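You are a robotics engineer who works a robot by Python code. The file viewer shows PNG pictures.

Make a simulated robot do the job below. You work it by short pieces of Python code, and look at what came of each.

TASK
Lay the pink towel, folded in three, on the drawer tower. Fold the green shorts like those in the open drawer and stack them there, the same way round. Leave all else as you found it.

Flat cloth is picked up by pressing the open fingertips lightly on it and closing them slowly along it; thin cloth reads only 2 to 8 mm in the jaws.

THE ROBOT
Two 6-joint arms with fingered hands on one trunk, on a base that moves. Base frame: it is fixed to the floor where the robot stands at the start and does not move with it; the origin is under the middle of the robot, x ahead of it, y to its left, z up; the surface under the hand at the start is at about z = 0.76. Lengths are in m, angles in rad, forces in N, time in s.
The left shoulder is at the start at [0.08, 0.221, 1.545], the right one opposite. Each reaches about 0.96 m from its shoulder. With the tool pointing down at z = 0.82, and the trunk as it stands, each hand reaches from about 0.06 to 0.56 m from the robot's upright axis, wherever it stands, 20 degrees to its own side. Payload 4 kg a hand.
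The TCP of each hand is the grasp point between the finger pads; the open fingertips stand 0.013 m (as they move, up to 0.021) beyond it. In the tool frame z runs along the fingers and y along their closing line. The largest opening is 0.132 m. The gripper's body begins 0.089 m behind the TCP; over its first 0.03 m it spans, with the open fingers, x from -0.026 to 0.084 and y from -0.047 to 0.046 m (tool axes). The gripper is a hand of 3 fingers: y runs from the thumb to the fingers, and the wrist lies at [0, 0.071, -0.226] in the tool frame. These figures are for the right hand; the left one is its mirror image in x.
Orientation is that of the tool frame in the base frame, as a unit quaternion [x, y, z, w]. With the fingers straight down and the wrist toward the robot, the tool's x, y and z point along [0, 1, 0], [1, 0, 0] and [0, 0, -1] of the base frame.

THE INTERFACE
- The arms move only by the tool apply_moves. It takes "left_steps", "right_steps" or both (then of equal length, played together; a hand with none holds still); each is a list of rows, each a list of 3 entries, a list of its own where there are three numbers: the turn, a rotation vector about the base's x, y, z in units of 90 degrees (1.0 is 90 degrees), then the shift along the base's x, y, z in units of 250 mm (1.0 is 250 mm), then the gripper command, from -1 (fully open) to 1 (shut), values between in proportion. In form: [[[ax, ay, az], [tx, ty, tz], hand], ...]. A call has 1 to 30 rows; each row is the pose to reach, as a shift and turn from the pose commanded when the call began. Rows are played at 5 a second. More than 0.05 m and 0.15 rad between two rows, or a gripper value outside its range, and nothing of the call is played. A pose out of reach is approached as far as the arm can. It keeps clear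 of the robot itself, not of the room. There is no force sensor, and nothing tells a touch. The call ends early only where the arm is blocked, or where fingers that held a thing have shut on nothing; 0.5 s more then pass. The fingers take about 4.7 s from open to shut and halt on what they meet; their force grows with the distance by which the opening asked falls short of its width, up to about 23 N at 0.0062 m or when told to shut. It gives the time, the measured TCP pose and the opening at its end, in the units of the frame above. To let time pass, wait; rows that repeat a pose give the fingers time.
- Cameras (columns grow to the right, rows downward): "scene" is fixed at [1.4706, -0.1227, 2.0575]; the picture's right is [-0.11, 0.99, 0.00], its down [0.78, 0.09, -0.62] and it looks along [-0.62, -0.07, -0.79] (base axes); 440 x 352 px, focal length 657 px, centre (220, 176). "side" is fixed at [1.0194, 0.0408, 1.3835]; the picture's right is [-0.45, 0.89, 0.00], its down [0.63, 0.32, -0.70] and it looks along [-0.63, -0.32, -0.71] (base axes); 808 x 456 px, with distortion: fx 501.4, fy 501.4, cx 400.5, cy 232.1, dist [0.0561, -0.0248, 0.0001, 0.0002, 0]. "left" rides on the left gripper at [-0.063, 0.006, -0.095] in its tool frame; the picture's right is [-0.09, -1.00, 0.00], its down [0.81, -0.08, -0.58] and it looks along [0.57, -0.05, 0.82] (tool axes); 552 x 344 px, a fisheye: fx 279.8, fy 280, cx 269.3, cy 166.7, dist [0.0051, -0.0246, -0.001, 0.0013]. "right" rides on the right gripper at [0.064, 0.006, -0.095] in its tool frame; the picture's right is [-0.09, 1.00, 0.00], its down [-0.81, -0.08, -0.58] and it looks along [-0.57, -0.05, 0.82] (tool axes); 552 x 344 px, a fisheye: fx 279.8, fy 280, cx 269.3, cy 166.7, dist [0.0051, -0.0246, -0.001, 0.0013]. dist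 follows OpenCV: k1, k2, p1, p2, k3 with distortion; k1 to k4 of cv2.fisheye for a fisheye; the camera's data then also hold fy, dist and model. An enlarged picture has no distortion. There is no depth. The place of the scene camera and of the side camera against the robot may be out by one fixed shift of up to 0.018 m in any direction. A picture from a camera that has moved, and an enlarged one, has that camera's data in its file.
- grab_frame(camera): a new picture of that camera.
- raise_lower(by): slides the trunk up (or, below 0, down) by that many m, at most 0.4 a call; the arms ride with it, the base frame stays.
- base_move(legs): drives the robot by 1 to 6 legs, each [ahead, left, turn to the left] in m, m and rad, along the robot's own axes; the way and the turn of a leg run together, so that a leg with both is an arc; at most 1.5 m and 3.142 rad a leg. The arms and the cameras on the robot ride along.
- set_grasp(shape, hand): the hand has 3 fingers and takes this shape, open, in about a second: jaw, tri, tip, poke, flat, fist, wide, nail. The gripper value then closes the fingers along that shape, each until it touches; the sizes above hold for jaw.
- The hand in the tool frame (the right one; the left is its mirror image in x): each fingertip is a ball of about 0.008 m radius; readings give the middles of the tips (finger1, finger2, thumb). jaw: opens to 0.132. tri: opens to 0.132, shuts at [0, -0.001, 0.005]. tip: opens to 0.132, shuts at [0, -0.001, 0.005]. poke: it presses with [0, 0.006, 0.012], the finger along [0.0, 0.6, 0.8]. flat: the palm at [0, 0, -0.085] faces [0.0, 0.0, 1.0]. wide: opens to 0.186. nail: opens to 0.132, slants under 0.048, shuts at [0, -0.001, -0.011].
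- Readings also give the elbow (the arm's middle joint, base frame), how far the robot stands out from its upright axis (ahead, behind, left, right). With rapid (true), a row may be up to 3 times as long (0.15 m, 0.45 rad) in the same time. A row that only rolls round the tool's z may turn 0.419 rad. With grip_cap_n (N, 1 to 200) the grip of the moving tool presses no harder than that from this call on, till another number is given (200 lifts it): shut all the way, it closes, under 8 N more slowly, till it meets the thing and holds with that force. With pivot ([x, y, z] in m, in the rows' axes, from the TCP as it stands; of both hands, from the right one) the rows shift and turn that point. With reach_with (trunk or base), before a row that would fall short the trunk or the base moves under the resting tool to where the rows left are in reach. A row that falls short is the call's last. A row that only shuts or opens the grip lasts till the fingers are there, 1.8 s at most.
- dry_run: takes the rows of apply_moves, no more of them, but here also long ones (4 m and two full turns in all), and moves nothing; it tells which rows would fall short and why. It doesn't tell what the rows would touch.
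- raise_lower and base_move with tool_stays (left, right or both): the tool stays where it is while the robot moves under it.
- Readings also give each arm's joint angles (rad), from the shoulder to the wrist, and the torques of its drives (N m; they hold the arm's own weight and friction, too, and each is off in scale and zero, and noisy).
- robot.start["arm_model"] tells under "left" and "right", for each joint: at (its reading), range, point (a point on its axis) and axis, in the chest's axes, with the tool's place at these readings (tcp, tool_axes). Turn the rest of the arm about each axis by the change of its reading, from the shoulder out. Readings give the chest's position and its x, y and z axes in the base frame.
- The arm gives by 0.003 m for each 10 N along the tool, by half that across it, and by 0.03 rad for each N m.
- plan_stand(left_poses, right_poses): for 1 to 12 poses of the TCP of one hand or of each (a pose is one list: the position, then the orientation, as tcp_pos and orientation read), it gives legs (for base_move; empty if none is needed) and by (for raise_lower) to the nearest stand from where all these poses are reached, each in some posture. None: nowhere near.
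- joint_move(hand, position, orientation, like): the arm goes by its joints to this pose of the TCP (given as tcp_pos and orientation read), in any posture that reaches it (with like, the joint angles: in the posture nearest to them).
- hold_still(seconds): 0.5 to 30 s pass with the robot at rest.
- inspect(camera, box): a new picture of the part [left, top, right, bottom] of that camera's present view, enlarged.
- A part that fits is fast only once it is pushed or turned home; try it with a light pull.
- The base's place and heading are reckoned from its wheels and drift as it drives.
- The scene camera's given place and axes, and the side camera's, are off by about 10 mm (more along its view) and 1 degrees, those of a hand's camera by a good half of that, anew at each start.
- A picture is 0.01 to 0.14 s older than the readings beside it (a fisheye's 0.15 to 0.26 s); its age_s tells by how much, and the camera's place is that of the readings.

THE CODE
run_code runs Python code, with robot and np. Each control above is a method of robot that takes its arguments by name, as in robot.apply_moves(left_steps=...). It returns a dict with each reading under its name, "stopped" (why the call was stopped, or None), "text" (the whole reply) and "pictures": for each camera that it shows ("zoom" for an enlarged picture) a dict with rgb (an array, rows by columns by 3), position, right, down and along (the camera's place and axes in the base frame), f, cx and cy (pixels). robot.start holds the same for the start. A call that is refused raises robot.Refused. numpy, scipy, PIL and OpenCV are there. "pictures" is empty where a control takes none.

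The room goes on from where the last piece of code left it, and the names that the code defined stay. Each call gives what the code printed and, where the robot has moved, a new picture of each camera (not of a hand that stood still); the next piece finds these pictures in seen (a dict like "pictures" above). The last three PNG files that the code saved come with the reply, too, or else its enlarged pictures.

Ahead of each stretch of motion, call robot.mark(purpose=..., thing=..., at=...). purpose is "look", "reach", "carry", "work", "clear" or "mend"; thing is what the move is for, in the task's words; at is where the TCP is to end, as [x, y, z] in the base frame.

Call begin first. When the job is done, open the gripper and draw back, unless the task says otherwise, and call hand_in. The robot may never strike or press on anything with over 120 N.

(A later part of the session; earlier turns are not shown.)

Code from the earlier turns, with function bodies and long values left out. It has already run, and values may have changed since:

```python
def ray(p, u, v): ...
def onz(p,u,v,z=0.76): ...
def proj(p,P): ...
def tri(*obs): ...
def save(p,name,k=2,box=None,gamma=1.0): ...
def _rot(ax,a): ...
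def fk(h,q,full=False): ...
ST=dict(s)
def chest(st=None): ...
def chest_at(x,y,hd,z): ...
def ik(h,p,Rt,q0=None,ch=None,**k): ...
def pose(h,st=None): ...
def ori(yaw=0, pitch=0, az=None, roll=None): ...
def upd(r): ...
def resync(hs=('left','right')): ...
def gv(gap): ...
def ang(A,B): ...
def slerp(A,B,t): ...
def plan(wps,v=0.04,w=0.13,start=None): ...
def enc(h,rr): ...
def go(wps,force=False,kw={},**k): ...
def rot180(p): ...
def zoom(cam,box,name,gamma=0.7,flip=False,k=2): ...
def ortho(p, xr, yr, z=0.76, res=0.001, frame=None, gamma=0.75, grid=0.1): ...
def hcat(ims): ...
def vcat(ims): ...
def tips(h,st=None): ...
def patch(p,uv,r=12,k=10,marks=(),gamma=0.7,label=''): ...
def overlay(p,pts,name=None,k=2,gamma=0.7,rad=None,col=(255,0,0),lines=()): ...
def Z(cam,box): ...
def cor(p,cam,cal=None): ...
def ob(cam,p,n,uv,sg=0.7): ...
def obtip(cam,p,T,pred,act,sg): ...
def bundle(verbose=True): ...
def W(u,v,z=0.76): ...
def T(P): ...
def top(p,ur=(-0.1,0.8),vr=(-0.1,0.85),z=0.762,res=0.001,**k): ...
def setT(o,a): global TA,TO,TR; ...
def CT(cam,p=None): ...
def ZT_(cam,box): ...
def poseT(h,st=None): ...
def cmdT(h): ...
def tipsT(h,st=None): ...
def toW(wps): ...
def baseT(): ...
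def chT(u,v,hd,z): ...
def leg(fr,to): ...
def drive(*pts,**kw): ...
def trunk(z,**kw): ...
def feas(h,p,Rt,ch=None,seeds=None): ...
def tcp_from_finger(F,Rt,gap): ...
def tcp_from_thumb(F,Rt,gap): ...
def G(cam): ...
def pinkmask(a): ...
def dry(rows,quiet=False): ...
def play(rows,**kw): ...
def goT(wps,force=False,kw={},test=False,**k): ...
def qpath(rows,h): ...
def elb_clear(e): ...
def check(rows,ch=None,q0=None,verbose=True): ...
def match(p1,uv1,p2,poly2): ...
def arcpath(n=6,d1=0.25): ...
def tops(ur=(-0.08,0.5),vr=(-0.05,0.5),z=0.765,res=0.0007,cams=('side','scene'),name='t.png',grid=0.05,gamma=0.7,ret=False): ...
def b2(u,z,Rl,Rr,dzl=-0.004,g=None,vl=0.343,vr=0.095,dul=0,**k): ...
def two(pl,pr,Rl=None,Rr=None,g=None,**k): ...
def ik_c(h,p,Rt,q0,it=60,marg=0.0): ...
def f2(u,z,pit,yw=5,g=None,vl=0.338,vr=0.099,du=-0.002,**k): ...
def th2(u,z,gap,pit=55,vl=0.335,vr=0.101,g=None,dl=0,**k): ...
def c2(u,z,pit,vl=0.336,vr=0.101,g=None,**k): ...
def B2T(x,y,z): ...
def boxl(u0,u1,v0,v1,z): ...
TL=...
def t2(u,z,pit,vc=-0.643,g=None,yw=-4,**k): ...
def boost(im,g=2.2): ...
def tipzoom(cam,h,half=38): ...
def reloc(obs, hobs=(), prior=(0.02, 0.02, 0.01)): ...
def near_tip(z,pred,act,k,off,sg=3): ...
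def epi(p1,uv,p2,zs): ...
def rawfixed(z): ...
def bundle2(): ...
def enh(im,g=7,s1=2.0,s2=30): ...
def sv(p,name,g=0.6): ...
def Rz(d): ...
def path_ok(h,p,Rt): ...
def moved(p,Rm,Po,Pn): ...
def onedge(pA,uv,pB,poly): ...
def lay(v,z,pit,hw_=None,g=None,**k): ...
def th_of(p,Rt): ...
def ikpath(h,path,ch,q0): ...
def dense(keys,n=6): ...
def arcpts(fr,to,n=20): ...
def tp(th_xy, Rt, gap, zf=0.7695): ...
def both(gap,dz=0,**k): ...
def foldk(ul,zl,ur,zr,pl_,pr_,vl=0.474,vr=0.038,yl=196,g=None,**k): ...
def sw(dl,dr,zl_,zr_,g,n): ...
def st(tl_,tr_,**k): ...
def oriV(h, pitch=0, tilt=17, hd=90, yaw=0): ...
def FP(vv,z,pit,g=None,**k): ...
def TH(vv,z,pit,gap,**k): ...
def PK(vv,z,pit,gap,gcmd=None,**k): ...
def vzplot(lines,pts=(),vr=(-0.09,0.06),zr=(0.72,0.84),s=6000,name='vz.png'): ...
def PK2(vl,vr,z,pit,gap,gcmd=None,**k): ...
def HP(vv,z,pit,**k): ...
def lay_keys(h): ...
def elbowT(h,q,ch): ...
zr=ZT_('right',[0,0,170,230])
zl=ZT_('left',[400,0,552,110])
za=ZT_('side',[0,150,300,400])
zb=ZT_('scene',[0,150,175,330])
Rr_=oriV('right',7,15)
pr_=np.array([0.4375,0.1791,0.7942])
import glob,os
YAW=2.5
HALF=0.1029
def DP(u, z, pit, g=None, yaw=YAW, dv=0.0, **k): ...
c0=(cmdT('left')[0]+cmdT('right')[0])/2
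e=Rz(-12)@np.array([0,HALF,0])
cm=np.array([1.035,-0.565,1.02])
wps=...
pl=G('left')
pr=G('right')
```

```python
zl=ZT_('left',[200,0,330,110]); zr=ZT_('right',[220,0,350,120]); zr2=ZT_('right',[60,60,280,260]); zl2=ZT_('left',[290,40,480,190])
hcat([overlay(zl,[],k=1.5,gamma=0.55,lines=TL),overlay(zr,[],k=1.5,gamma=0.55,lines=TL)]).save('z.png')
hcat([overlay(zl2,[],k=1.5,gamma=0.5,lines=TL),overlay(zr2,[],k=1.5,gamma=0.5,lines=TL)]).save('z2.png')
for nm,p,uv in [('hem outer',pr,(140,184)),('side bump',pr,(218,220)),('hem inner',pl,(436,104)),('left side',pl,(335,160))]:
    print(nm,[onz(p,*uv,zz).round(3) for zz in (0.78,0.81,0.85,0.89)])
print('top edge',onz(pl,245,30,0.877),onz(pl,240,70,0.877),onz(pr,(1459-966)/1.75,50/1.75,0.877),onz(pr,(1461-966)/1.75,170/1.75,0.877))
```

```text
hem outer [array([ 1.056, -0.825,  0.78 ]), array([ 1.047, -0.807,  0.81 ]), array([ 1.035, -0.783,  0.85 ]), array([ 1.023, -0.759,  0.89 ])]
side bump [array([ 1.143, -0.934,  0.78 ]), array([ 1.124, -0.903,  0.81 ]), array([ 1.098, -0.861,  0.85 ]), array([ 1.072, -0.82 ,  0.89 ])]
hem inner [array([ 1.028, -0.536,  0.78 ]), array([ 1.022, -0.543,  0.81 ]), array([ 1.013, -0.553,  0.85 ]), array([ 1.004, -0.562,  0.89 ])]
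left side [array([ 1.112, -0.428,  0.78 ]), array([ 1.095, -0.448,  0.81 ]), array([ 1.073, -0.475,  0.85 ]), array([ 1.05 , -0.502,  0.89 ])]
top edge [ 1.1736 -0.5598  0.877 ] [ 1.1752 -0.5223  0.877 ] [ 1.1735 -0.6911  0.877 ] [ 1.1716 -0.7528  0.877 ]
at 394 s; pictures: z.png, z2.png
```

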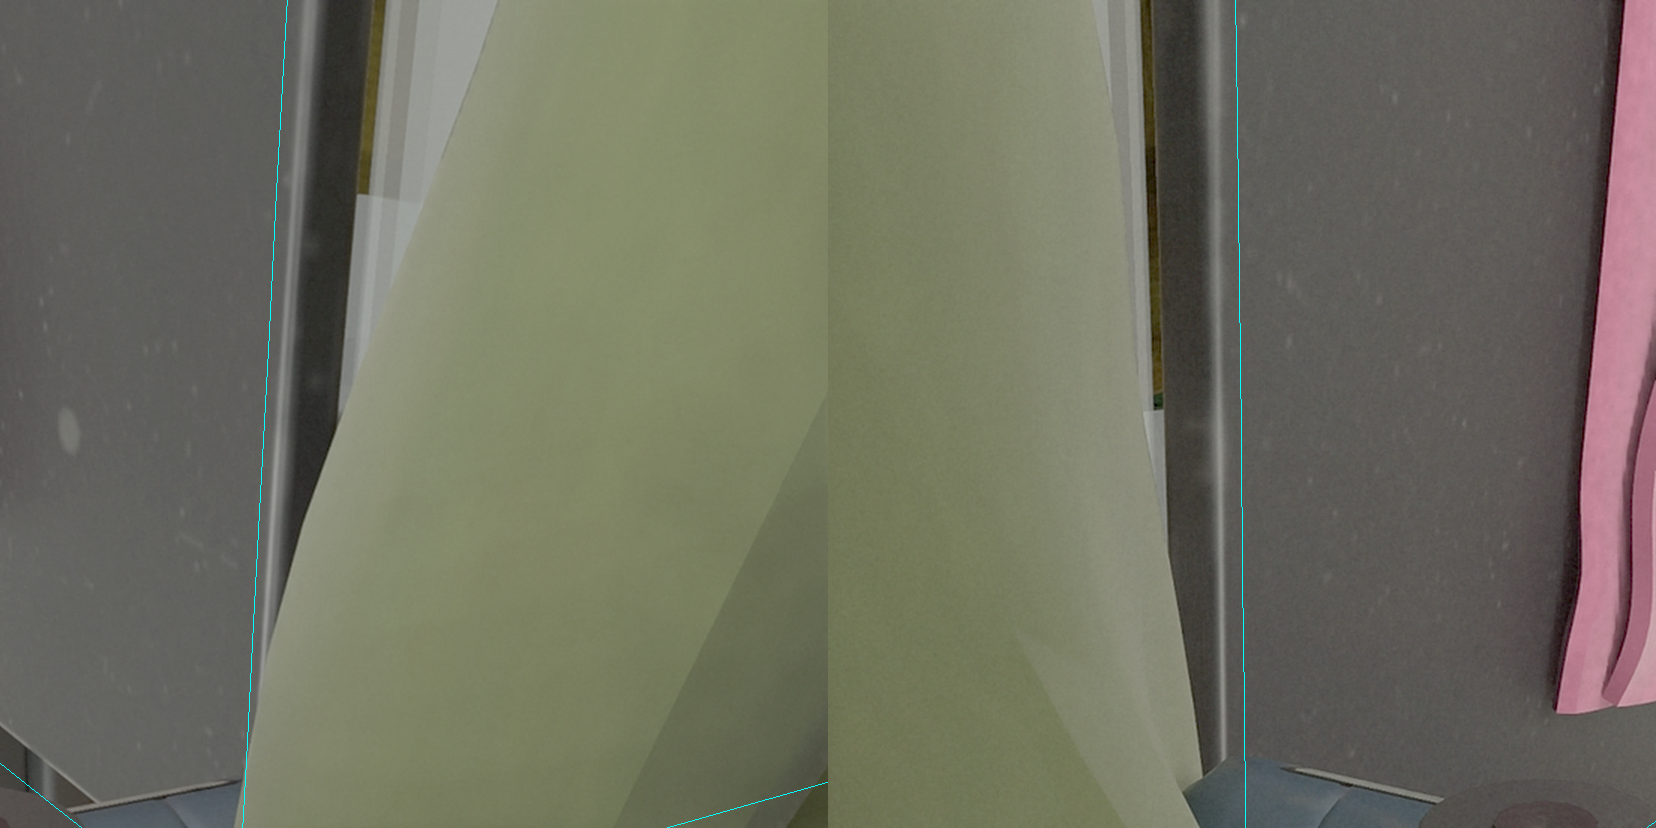

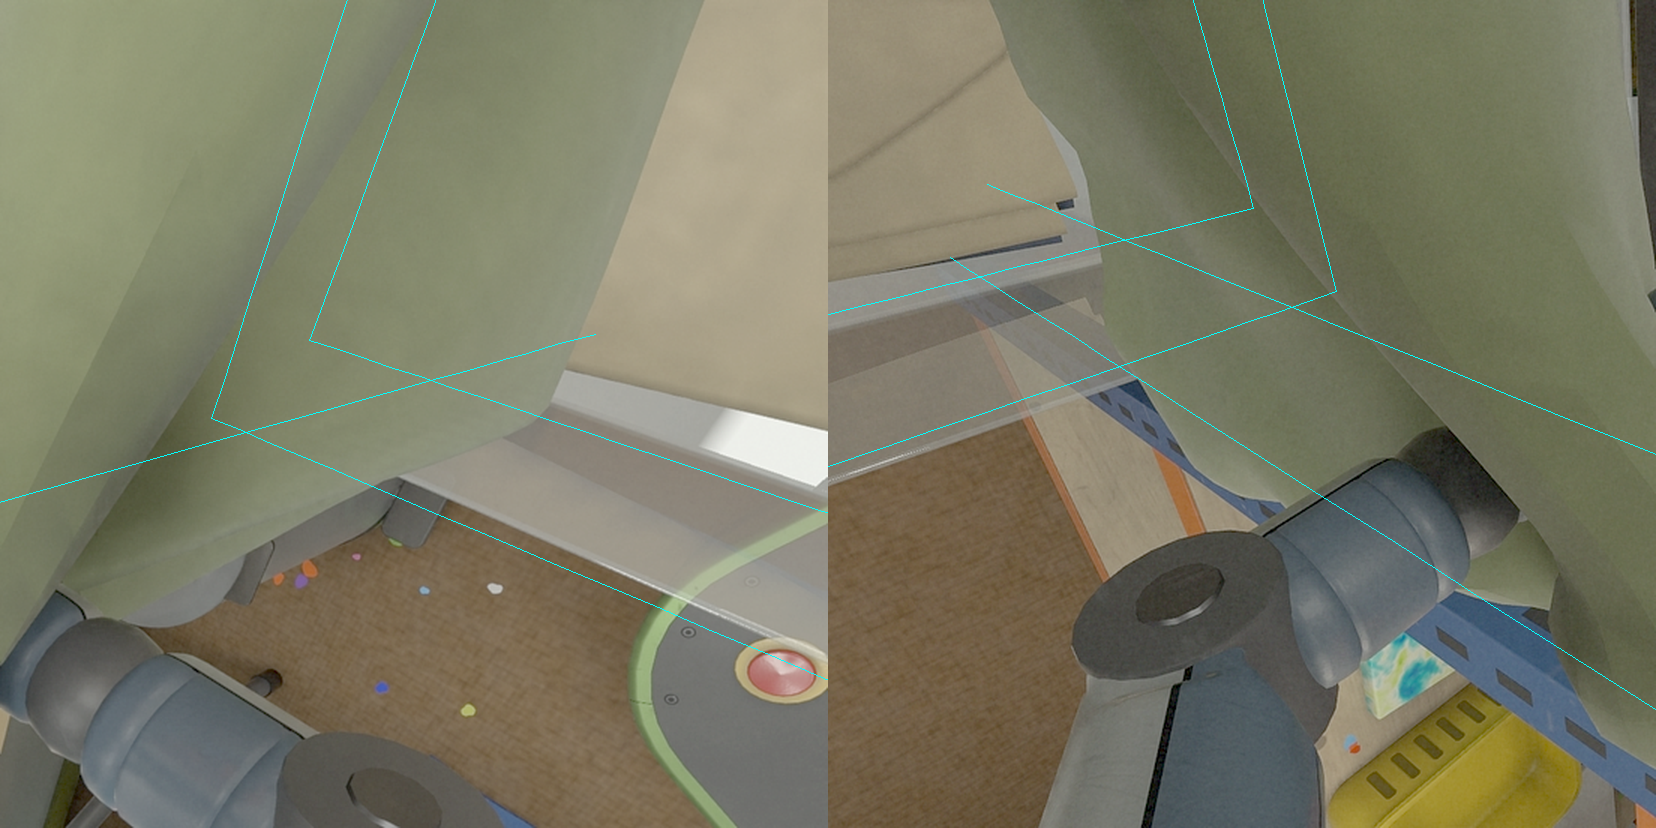

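```python
print('left cam hem',[onz(zl2,x/1.5,y/1.5,0.81).round(3) for x,y in [(545,415),(575,345),(630,200),(700,10)]])
print('right cam hem',[onz(zr2,(x-828)/1.5,y/1.5,0.81).round(3) for x,y in [(1240,497),(1190,465),(1120,350),(1082,165),(1030,95),(992,5)]])
b=baseT()
def seq(wps,h): return [(np.array(w[h][0]),w[h][1]) for w in wps]
lay=[DP(1.052,0.72,50),DP(1.12,0.715,60),DP(1.148,0.70,62),DP(1.148,0.68,62),DP(1.12,0.665,60),DP(1.135,0.62,62),DP(1.07,0.607,48),DP(1.02,0.56,30),DP(0.965,0.51,10),DP(0.965,0.56,8),DP(0.99,0.69,22)]
for cz in (1.27,1.29,1.31,1.33):
    ch=chT(b[0],b[1],b[2],cz)
    for h in('left','right'):
        print(cz,h,ikpath(h,dense(seq(lay,h),4),ch,ST[h+'_joint angles']),feas(h,*seq(lay,h)[8],ch)[2],feas(h,*seq(lay,h)[5],ch)[2])
```

```text
left cam hem [array([ 1.018, -0.545,  0.81 ]), array([ 1.019, -0.559,  0.81 ]), array([ 1.023, -0.585,  0.81 ]), array([ 1.028, -0.614,  0.81 ])]
right cam hem [array([ 1.05 , -0.809,  0.81 ]), array([ 1.04 , -0.792,  0.81 ]), array([ 1.035, -0.755,  0.81 ]), array([ 1.043, -0.711,  0.81 ]), array([ 1.038, -0.696,  0.81 ]), array([ 1.038, -0.679,  0.81 ])]
1.27 left (0, 0.21, 0.167, 0.13, array([-1.05, -0.12,  0.  ,  1.87, -0.17, -1.73,  1.51]), array([-0.91, -0.11,  0.  ,  1.88,  0.32, -1.79,  1.47])) [-0.84 -0.01  0.    1.23  0.53 -1.36  1.19] [-0.92 -0.07  0.    1.44 -0.39 -1.31  1.49]
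1.27 right (1, 0.0, 0.11, 0.15, array([ 0.15, -0.28,  0.  ,  2.02,  0.12, -1.61, -0.66]), array([ 0.06, -0.19,  0.  ,  1.94, -0.16, -2.01, -0.63])) [ 0.02 -0.03  0.    1.26 -0.23 -1.7  -0.51] [ 0.06 -0.14  0.    1.51  0.25 -1.06 -0.67]
1.29 left (0, 0.27, 0.166, 0.14, array([-1.05, -0.12,  0.  ,  1.82, -0.17, -1.67,  1.52]), array([-0.91, -0.11,  0.  ,  1.83,  0.32, -1.74,  1.45])) [-0.84  0.02  0.    1.13  0.54 -1.3   1.15] [-0.92 -0.05  0.    1.36 -0.4  -1.25  1.52]
1.29 right (0, 0.02, 0.11, 0.15, array([ 0.15, -0.28,  0.  ,  1.96,  0.12, -1.55, -0.66]), array([ 0.06, -0.18,  0.  ,  1.89, -0.16, -1.99, -0.62])) [ 0.02 -0.01  0.    1.16 -0.23 -1.63 -0.49] [ 0.06 -0.12  0.    1.43  0.26 -1.01 -0.69]
1.31 left (0, 0.32, 0.167, 0.15, array([-1.05, -0.12,  0.  ,  1.76, -0.17, -1.62,  1.53]), array([-0.91, -0.11,  0.  ,  1.77,  0.32, -1.68,  1.44])) [-0.84  0.06  0.    1.02  0.55 -1.24  1.11] [-0.92 -0.03  0.    1.27 -0.4  -1.19  1.54]
1.31 right (0, 0.08, 0.11, 0.17, array([ 0.15, -0.28,  0.  ,  1.9 ,  0.12, -1.49, -0.67]), array([ 0.06, -0.18,  0.  ,  1.83, -0.16, -1.93, -0.61])) [ 0.02  0.03  0.    1.05 -0.23 -1.56 -0.47] [ 0.06 -0.1   0.    1.34  0.27 -0.94 -0.71]
1.33 left (0, 0.38, 0.167, 0.17, array([-1.05, -0.12,  0.  ,  1.7 , -0.17, -1.56,  1.54]), array([-0.91, -0.11,  0.  ,  1.71,  0.32, -1.63,  1.42])) [-0.84  0.11  0.    0.89  0.57 -1.17  1.07] [-0.92  0.    0.    1.17 -0.42 -1.13  1.57]
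1.33 right (0, 0.14, 0.111, 0.18, array([ 0.15, -0.28,  0.  ,  1.84,  0.12, -1.44, -0.68]), array([ 0.06, -0.18,  0.  ,  1.77, -0.15, -1.87, -0.6 ])) [ 0.02  0.08  0.    0.93 -0.23 -1.48 -0.46] [ 0.06 -0.07  0.    1.25  0.29 -0.88 -0.73]
at 394 s; pictures: none, as the robot has not moved
```

```python
r=trunk(1.32)
print(poseT('left')[0],poseT('right')[0],ST['left_finger_gap'],ST['right_finger_gap'])
pl=G('left');pr=G('right')
hcat([overlay(pl,[],k=1.75,gamma=0.55,lines=TL[:3]),overlay(pr,[],k=1.75,gamma=0.55,lines=TL[:3])]).save('h.png')
```

```text
chest [0.903, -1.1084, 1.3203] None
[ 1.048  -0.5288  0.7306] [ 1.0576 -0.7345  0.7302] 0.0172 0.0119
at 398 s; pictures: scene, right, left, side, h.png
```

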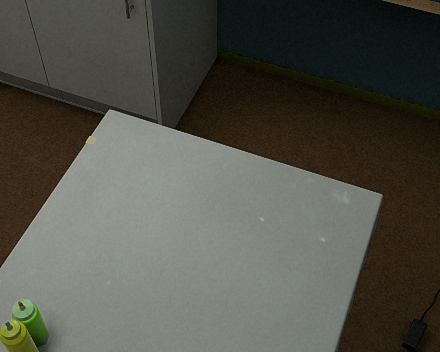

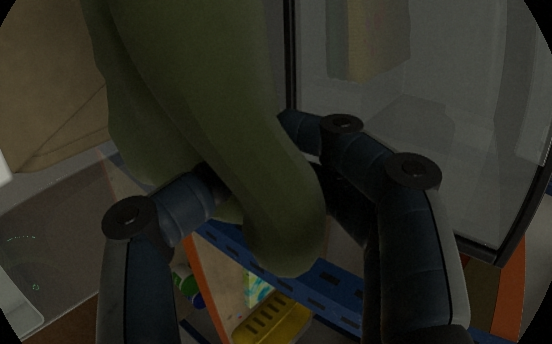

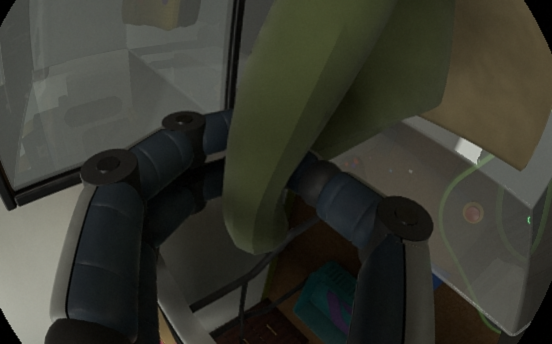

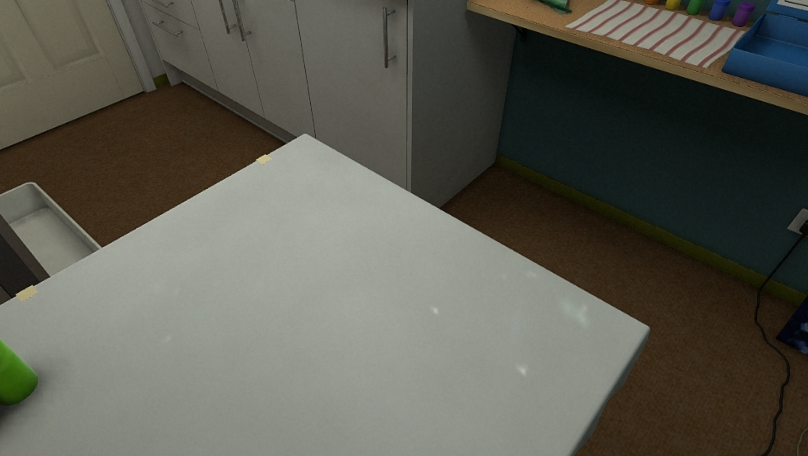

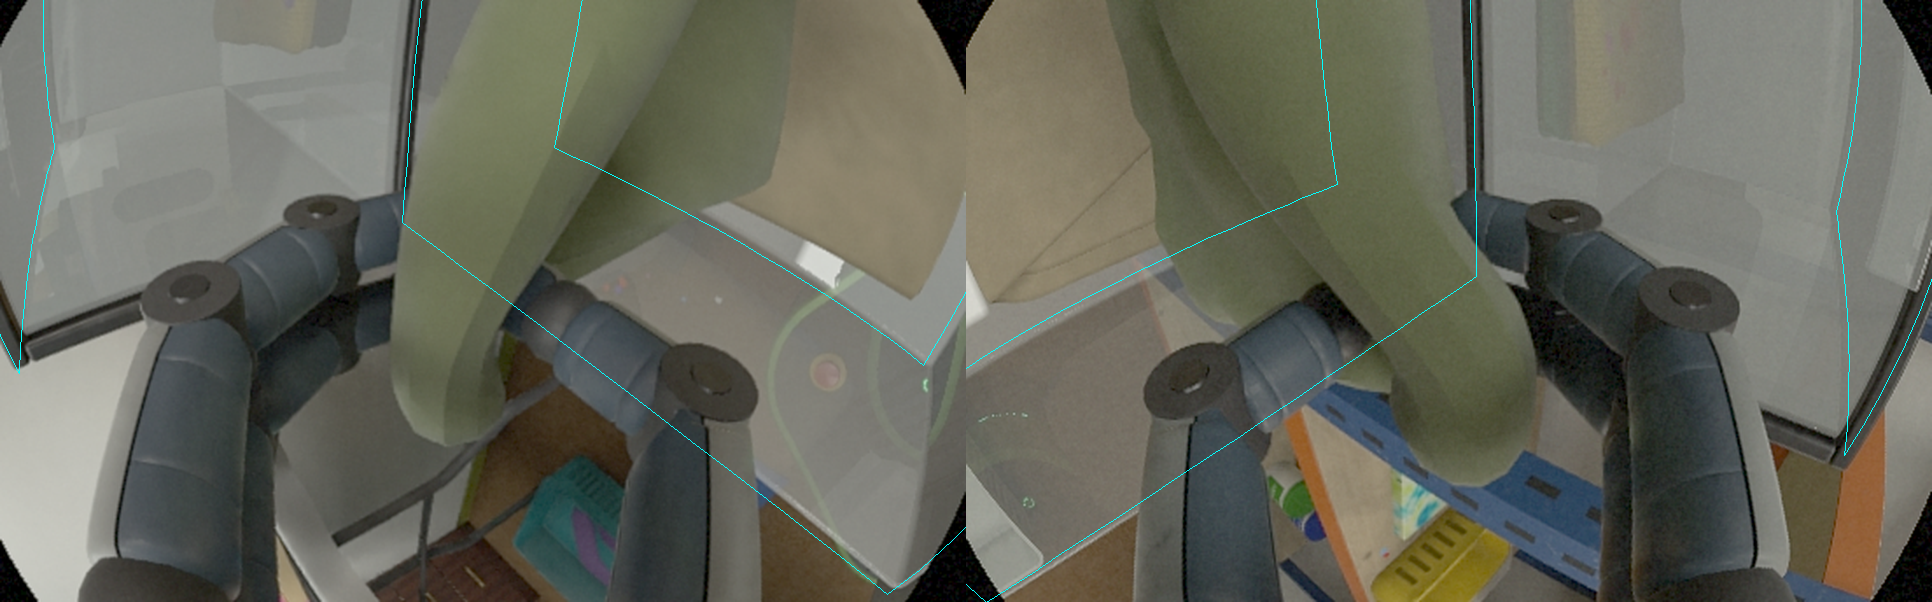

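```python
zl2=ZT_('left',[380,0,552,200]); zr2=ZT_('right',[0,0,180,200])
hcat([overlay(zl2,[],k=1.5,gamma=0.5),overlay(zr2,[],k=1.5,gamma=0.5)]).save('z2.png')
for zz in (0.46,0.47,0.48): print(zz,onz(pl,912/1.75,298/1.75,zz),onz(pr,(1012-966)/1.75,300/1.75,zz))
def onu(p,x,y,u):
    o,d=ray(p,x,y); return (o+d*(u-o[0])/d[0]).round(3)
print('rail',onu(pl,409/1.75,100/1.75,1.174),onu(pl,421/1.75,100/1.75,1.174),onu(pr,(1464-966)/1.75,100/1.75,1.174),onu(pr,(1482-966)/1.75,100/1.75,1.174))
print('rim corner',onz(pl,897/1.75,587/1.75,0.65))
```

```text
0.46 [ 0.9176 -0.5008  0.46  ] [ 0.9452 -0.7874  0.46  ]
0.47 [ 0.9192 -0.5036  0.47  ] [ 0.9463 -0.7841  0.47  ]
0.48 [ 0.9209 -0.5063  0.48  ] [ 0.9474 -0.7809  0.48  ]
rail [ 1.174 -0.535  0.656] [ 1.174 -0.535  0.649] [ 1.174 -0.716  0.649] [ 1.174 -0.716  0.659]
rim corner [ 0.8763 -0.4667  0.65  ]
at 398 s; pictures: z2.png
```

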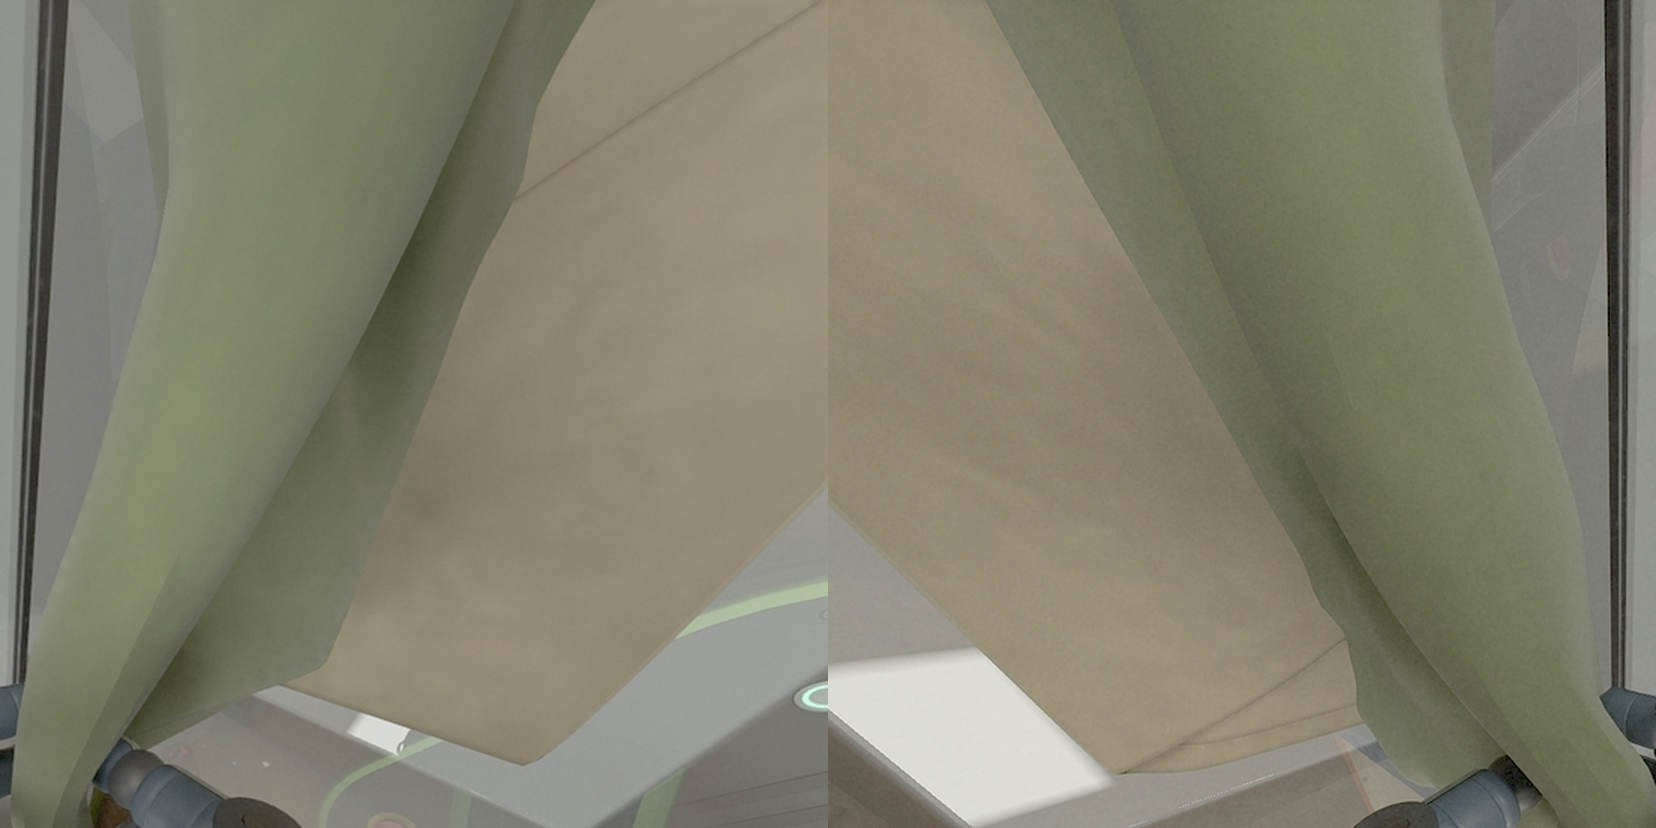

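```python
for a,b_ in [((521,185),(1320,603)),((538,105),(1347,637)),((521,185),(1347,637)),((538,105),(1357,715)),((468,290),(1300,560)),((468,290),(1320,603)),((521,185),(1308,575))]:
    print(a,b_,tri((zl2,a[0]/1.5,a[1]/1.5),(zr2,(b_[0]-828)/1.5,b_[1]/1.5)))
print(onz(zr2,(1115-828)/1.5,773/1.5,0.47),onz(zl2,525/1.5,765/1.5,0.472))
for zz in (0.56,0.58,0.60):
    print(zz,[onz(zl2,x/1.5,y/1.5,zz).round(3)[:2] for x,y in [(325,665),(400,470),(468,290),(521,185),(538,105)]])
    print(zz,[onz(zr2,(x-828)/1.5,y/1.5,zz).round(3)[:2] for x,y in [(988,0),(1130,265),(1240,450),(1320,603),(1347,637),(1357,715),(1400,775)]])
```

```text
(521, 185) (1320, 603) (array([ 1.0407, -0.6963,  0.5619]), [0.0012, 0.0012])
(538, 105) (1347, 637) (array([ 1.0487, -0.7155,  0.5552]), [0.0012, 0.0012])
(521, 185) (1347, 637) (array([ 1.0609, -0.7238,  0.5012]), [0.0041, 0.0041])
(538, 105) (1357, 715) (array([ 1.0999, -0.8261,  0.3474]), [0.0122, 0.0122])
(468, 290) (1300, 560) (array([ 1.0423, -0.6769,  0.5553]), [0.0003, 0.0003])
(468, 290) (1320, 603) (array([ 1.0626, -0.7027,  0.4821]), [0.0002, 0.0002])
(521, 185) (1308, 575) (array([ 1.0324, -0.6827,  0.5925]), [0.0014, 0.0014])
[ 0.93   -0.7777  0.47  ] [ 0.9195 -0.5033  0.472 ]
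0.56 [array([ 1.022, -0.54 ]), array([ 1.033, -0.624]), array([ 1.041, -0.675]), array([ 1.04 , -0.697]), array([ 1.046, -0.713])]
0.56 [array([ 1.023, -0.546]), array([ 1.028, -0.589]), array([ 1.036, -0.636]), array([ 1.042, -0.696]), array([ 1.049, -0.715]), array([ 1.038, -0.758]), array([ 1.048, -0.807])]
0.58 [array([ 1.017, -0.545]), array([ 1.028, -0.621]), array([ 1.035, -0.668]), array([ 1.034, -0.688]), array([ 1.04 , -0.703])]
0.58 [array([ 1.02 , -0.557]), array([ 1.024, -0.597]), array([ 1.032, -0.64 ]), array([ 1.037, -0.695]), array([ 1.043, -0.712]), array([ 1.033, -0.751]), array([ 1.042, -0.796])]
0.6 [array([ 1.013, -0.549]), array([ 1.023, -0.619]), array([ 1.029, -0.661]), array([ 1.029, -0.679]), array([ 1.034, -0.692])]
0.6 [array([ 1.016, -0.568]), array([ 1.02 , -0.604]), array([ 1.027, -0.643]), array([ 1.032, -0.693]), array([ 1.037, -0.708]), array([ 1.028, -0.745]), array([ 1.037, -0.785])]
at 398 s; pictures: none, as the robot has not moved
```

```python
wps=[DP(1.084,0.725,53,yaw=2,dv=0.003,n=1),DP(1.115,0.715,56,yaw=1,dv=0.002,n=1),DP(1.144,0.700,58,yaw=0.3,n=1),DP(1.144,0.676,58,yaw=0.3,n=1),DP(1.143,0.658,58,yaw=0.3,n=1)]
r=goT(wps)
def hemview():
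    global zl2,zr2
    zl2=ZT_('left',[380,0,552,200]); zr2=ZT_('right',[0,0,180,200])
    hcat([overlay(zl2,[],k=1.5,gamma=0.5),overlay(zr2,[],k=1.5,gamma=0.5)]).save('z2.png')
hemview()
pl=G('left');pr=G('right')
hcat([overlay(pl,[],k=1.75,gamma=0.5),overlay(pr,[],k=1.75,gamma=0.5)]).save('h.png')
```

```text
left 5 rows; bad [] 0 maxjump 0.09 margin 0.44 elbow 0.167 q [-0.84 -0.08  0.    1.45 -0.31 -1.28  1.36]
right 5 rows; bad [] 0 maxjump 0.11 margin 0.59 elbow 0.123 q [ 0.   -0.11  0.    1.48  0.18 -1.1  -0.55]
left [ 1.142  -0.5272  0.6577] err [-0.0004  0.0003 -0.0003] 0.005 gap 0.0158 t 399.2 tips(tool) [[-0.0119, 0.0096, 0.0029], [0.0118, 0.0111, 0.0026], [0.0, -0.0107, 0.0012]]
right [ 1.1431 -0.7332  0.657 ] err [-0.0004  0.0001 -0.001 ] 0.004 gap 0.0116 t 399.2 tips(tool) [[0.0121, 0.0108, 0.0042], [-0.0122, 0.0109, 0.0035], [0.0, -0.0103, 0.0011]]
at 401 s; pictures: scene, right, left, side, z2.png, h.png
```

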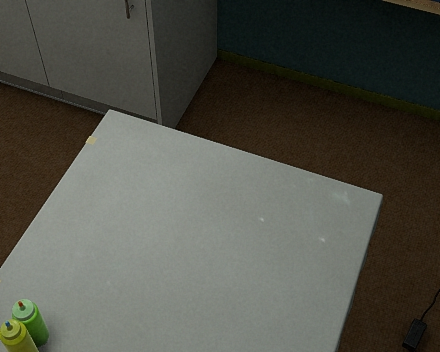

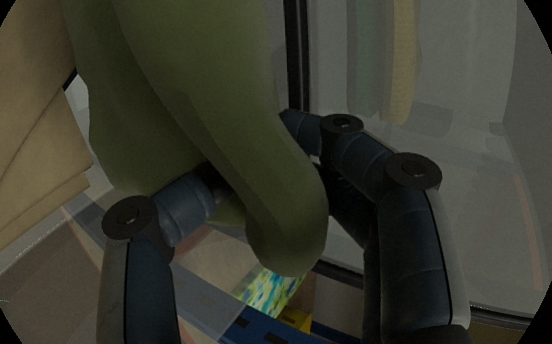

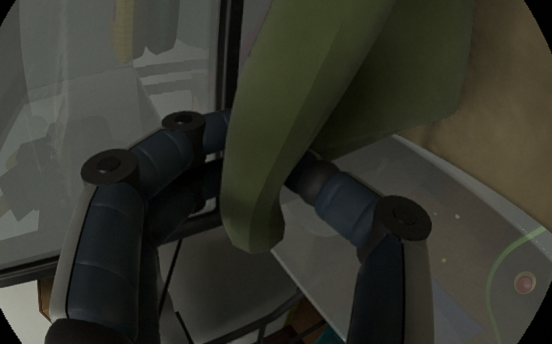

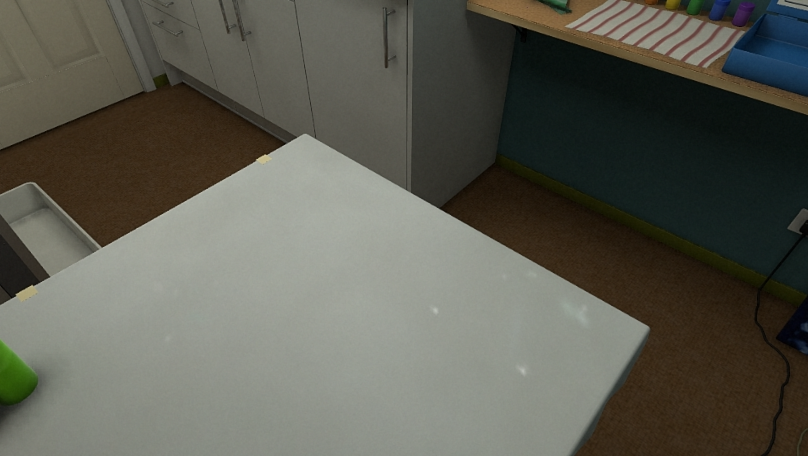

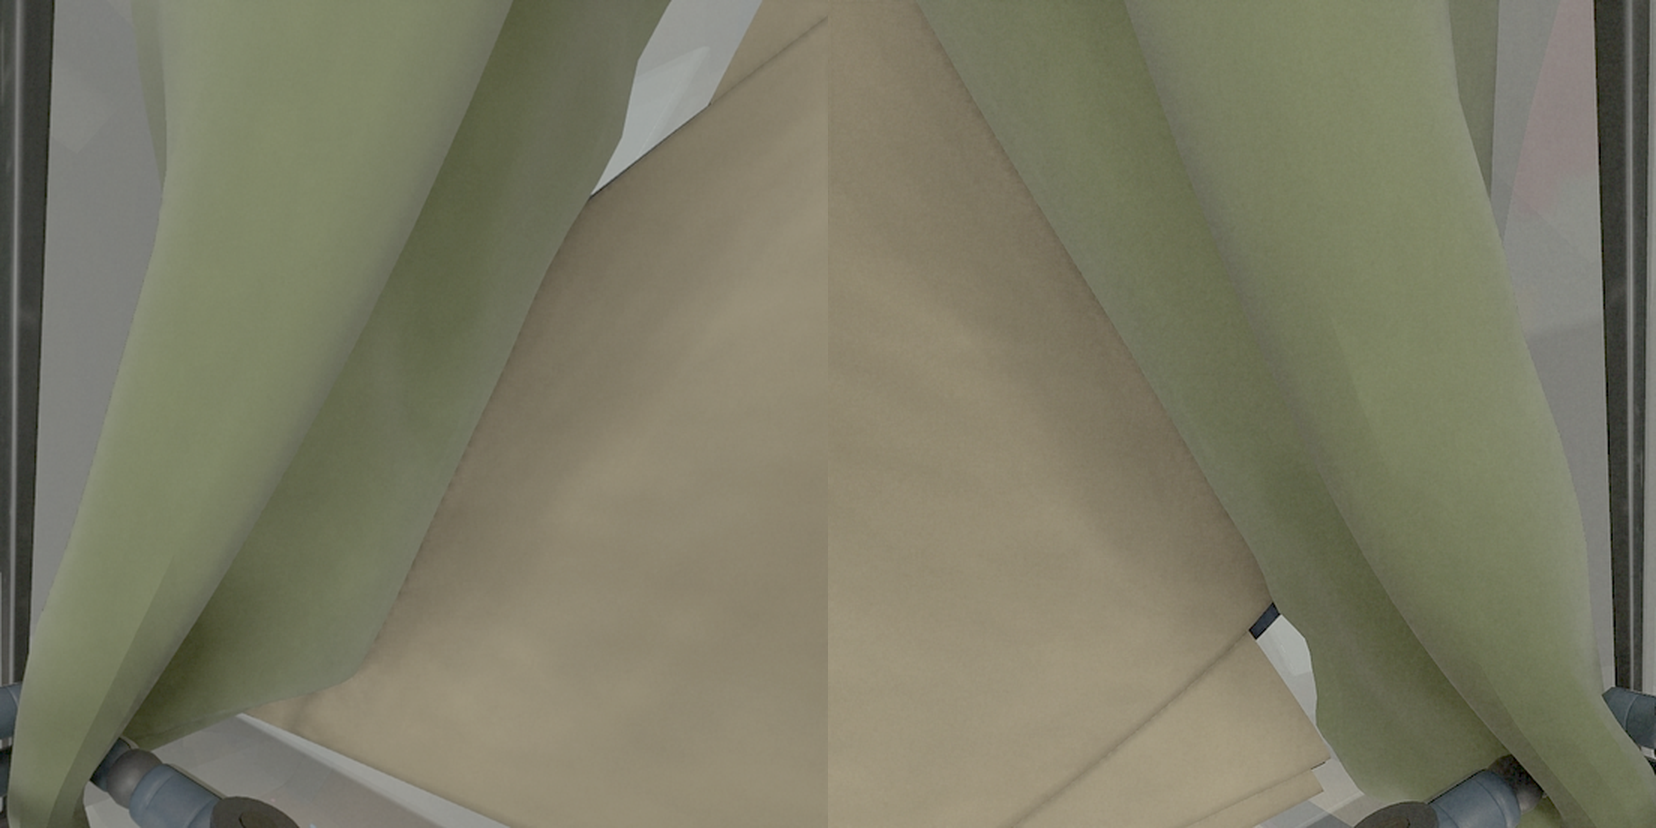

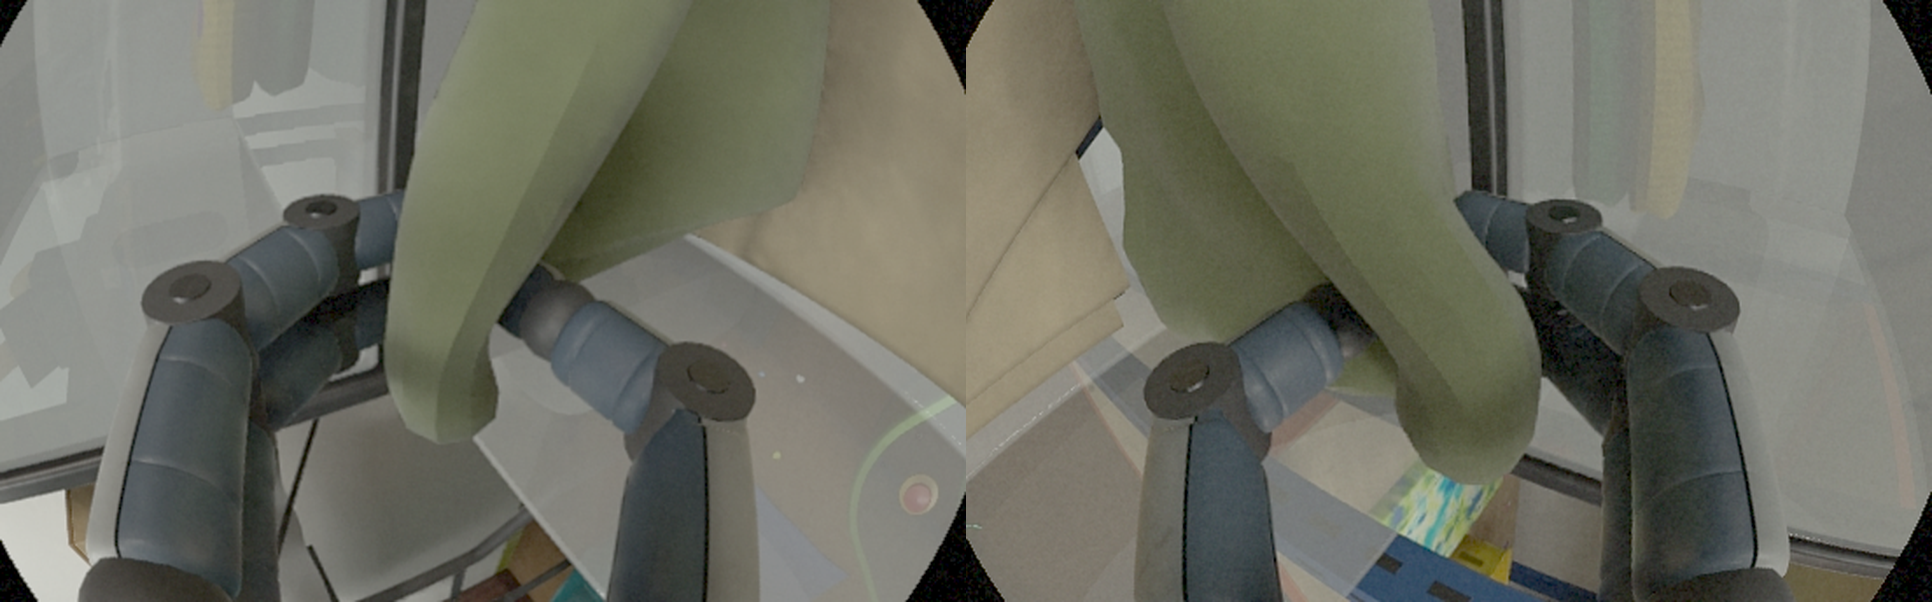

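```python
for a,b_ in [((622,135),(1280,615)),((638,60),(1309,650)),((557,250),(1262,567)),((710,105),(1250,630))]:
    print(a,b_,tri((zl2,a[0]/1.5,a[1]/1.5),(zr2,(b_[0]-828)/1.5,b_[1]/1.5)))
for zz in (0.48,0.49):
    print(zz,[onz(zl2,x/1.5,y/1.5,zz).round(3)[:2] for x,y in [(358,675),(440,500),(557,250),(622,135)]])
    print(zz,[onz(zr2,(x-828)/1.5,y/1.5,zz).round(3)[:2] for x,y in [(915,0),(1070,260),(1262,567),(1309,650),(1317,730),(1360,790)]])
print(ST['left_joint torques'],ST['right_joint torques'])
```

```text
(622, 135) (1280, 615) (array([ 1.1336, -0.6965,  0.4876]), [0.0013, 0.0013])
(638, 60) (1309, 650) (array([ 1.1431, -0.717 ,  0.4749]), [0.0009, 0.0009])
(557, 250) (1262, 567) (array([ 1.1351, -0.6762,  0.4882]), [0.002, 0.002])
(710, 105) (1250, 630) (array([ 1.1227, -0.702 ,  0.4732]), [0.0019, 0.0019])
0.48 [array([ 1.125, -0.537]), array([ 1.131, -0.612]), array([ 1.136, -0.679]), array([ 1.135, -0.7  ])]
0.48 [array([ 1.128, -0.548]), array([ 1.13 , -0.588]), array([ 1.14 , -0.676]), array([ 1.142, -0.716]), array([ 1.127, -0.757]), array([ 1.132, -0.804])]
0.49 [array([ 1.122, -0.539]), array([ 1.127, -0.611]), array([ 1.132, -0.675]), array([ 1.131, -0.695])]
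0.49 [array([ 1.125, -0.553]), array([ 1.127, -0.592]), array([ 1.137, -0.676]), array([ 1.139, -0.714]), array([ 1.124, -0.754]), array([ 1.129, -0.799])]
[0.48, 5.07, 0.29, 5.95, -0.32, 0.14, 0.05] [0.4, 4.37, -1.69, 10.9, 0.3, 0.2, 0.14]
at 401 s; pictures: none, as the robot has not moved
```

```python
wps=[DP(1.141,0.648,58,yaw=0.5,n=1),DP(1.128,0.642,56,yaw=0.8,n=1),DP(1.106,0.636,53,yaw=1.2,n=1),DP(1.085,0.628,49,yaw=1.6,n=1),DP(1.068,0.619,46,yaw=2,n=1)]
r=goT(wps)
hemview()
```

```text
left 5 rows; bad [] 0 maxjump 0.07 margin 0.7 elbow 0.167 q [-0.95 -0.07  0.    1.41 -0.1  -1.3   1.46]
right 5 rows; bad [] 0 maxjump 0.06 margin 0.75 elbow 0.144 q [ 0.07 -0.17  0.    1.5   0.08 -1.25 -0.61]
left [ 1.064  -0.5301  0.618 ] err [-0.0004  0.0008 -0.001 ] 0.004 gap 0.0149 t 403.5 tips(tool) [[-0.0119, 0.0096, 0.0029], [0.0118, 0.0111, 0.0026], [0.0003, -0.0107, 0.001]]
right [ 1.0711 -0.7358  0.6178] err [-0.0005  0.0007 -0.0012] 0.004 gap 0.0116 t 403.5 tips(tool) [[0.0121, 0.0108, 0.0042], [-0.0116, 0.0091, 0.0032], [0.0, -0.0103, 0.0011]]
at 403 s; pictures: scene, right, left, side, z2.png
```

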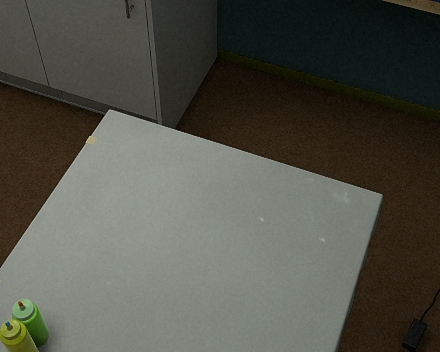

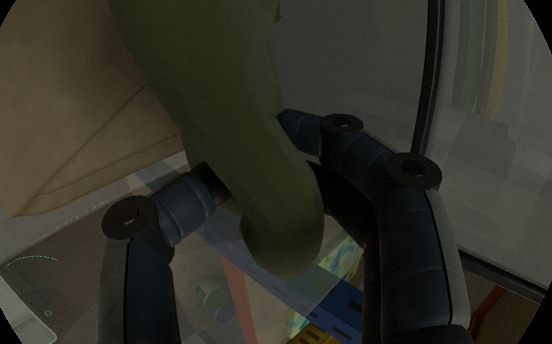

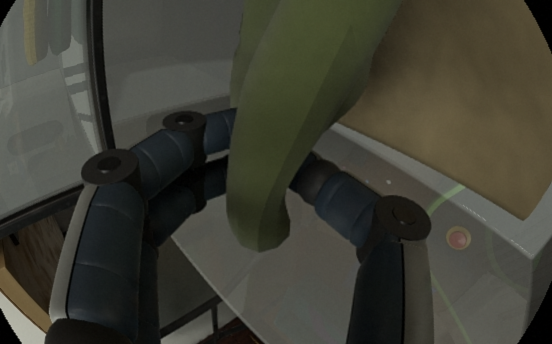

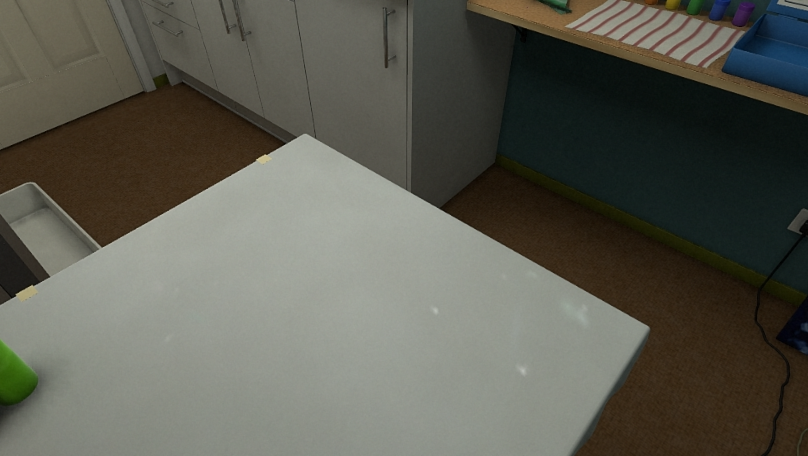

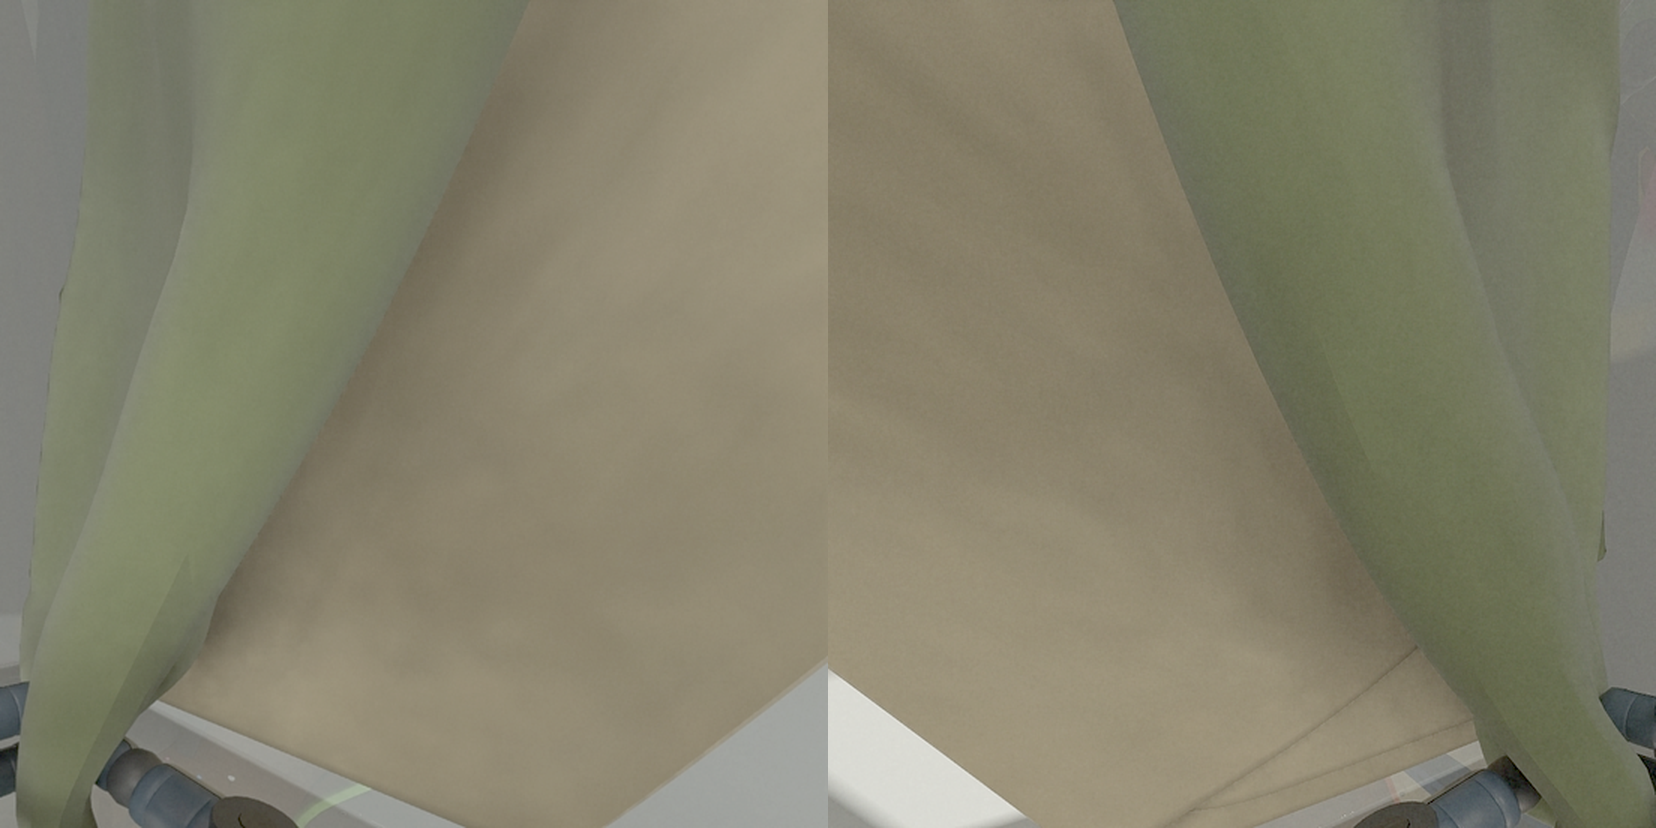

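```python
print(tri((zl2,62/1.5,295/1.5),(zr2,(1603-828)/1.5,555/1.5)))
for zz in (0.475,0.50): print(zz,onz(zl2,62/1.5,295/1.5,zz),onz(zl2,30/1.5,600/1.5,zz),onz(zr2,(1603-828)/1.5,555/1.5,zz),onz(zr2,(1619-828)/1.5,100/1.5,zz),'| near side',onz(zl2,205/1.5,640/1.5,zz),onz(zr2,(1475-828)/1.5,720/1.5,zz))
za=ZT_('left',[190,0,400,170]); zb=ZT_('right',[150,0,360,170])
hcat([overlay(za,[],k=1.5,gamma=0.5),overlay(zb,[],k=1.5,gamma=0.5)]).save('z.png')
```

```text
(array([ 1.2162, -0.6874,  0.4946]), [0.0003, 0.0003])
0.475 [ 1.2384 -0.6969  0.475 ] [ 1.2526 -0.5267  0.475 ] [ 1.2382 -0.6884  0.475 ] [ 1.2602 -0.4862  0.475 ] | near side [ 1.0867 -0.5409  0.475 ] [ 1.1022 -0.7789  0.475 ]
0.5 [ 1.2096 -0.6847  0.5   ] [ 1.2221 -0.5345  0.5   ] [ 1.2106 -0.6872  0.5   ] [ 1.23   -0.5084  0.5   ] | near side [ 1.0757 -0.5471  0.5   ] [ 1.0904 -0.7672  0.5   ]
at 403 s; pictures: z.png
```

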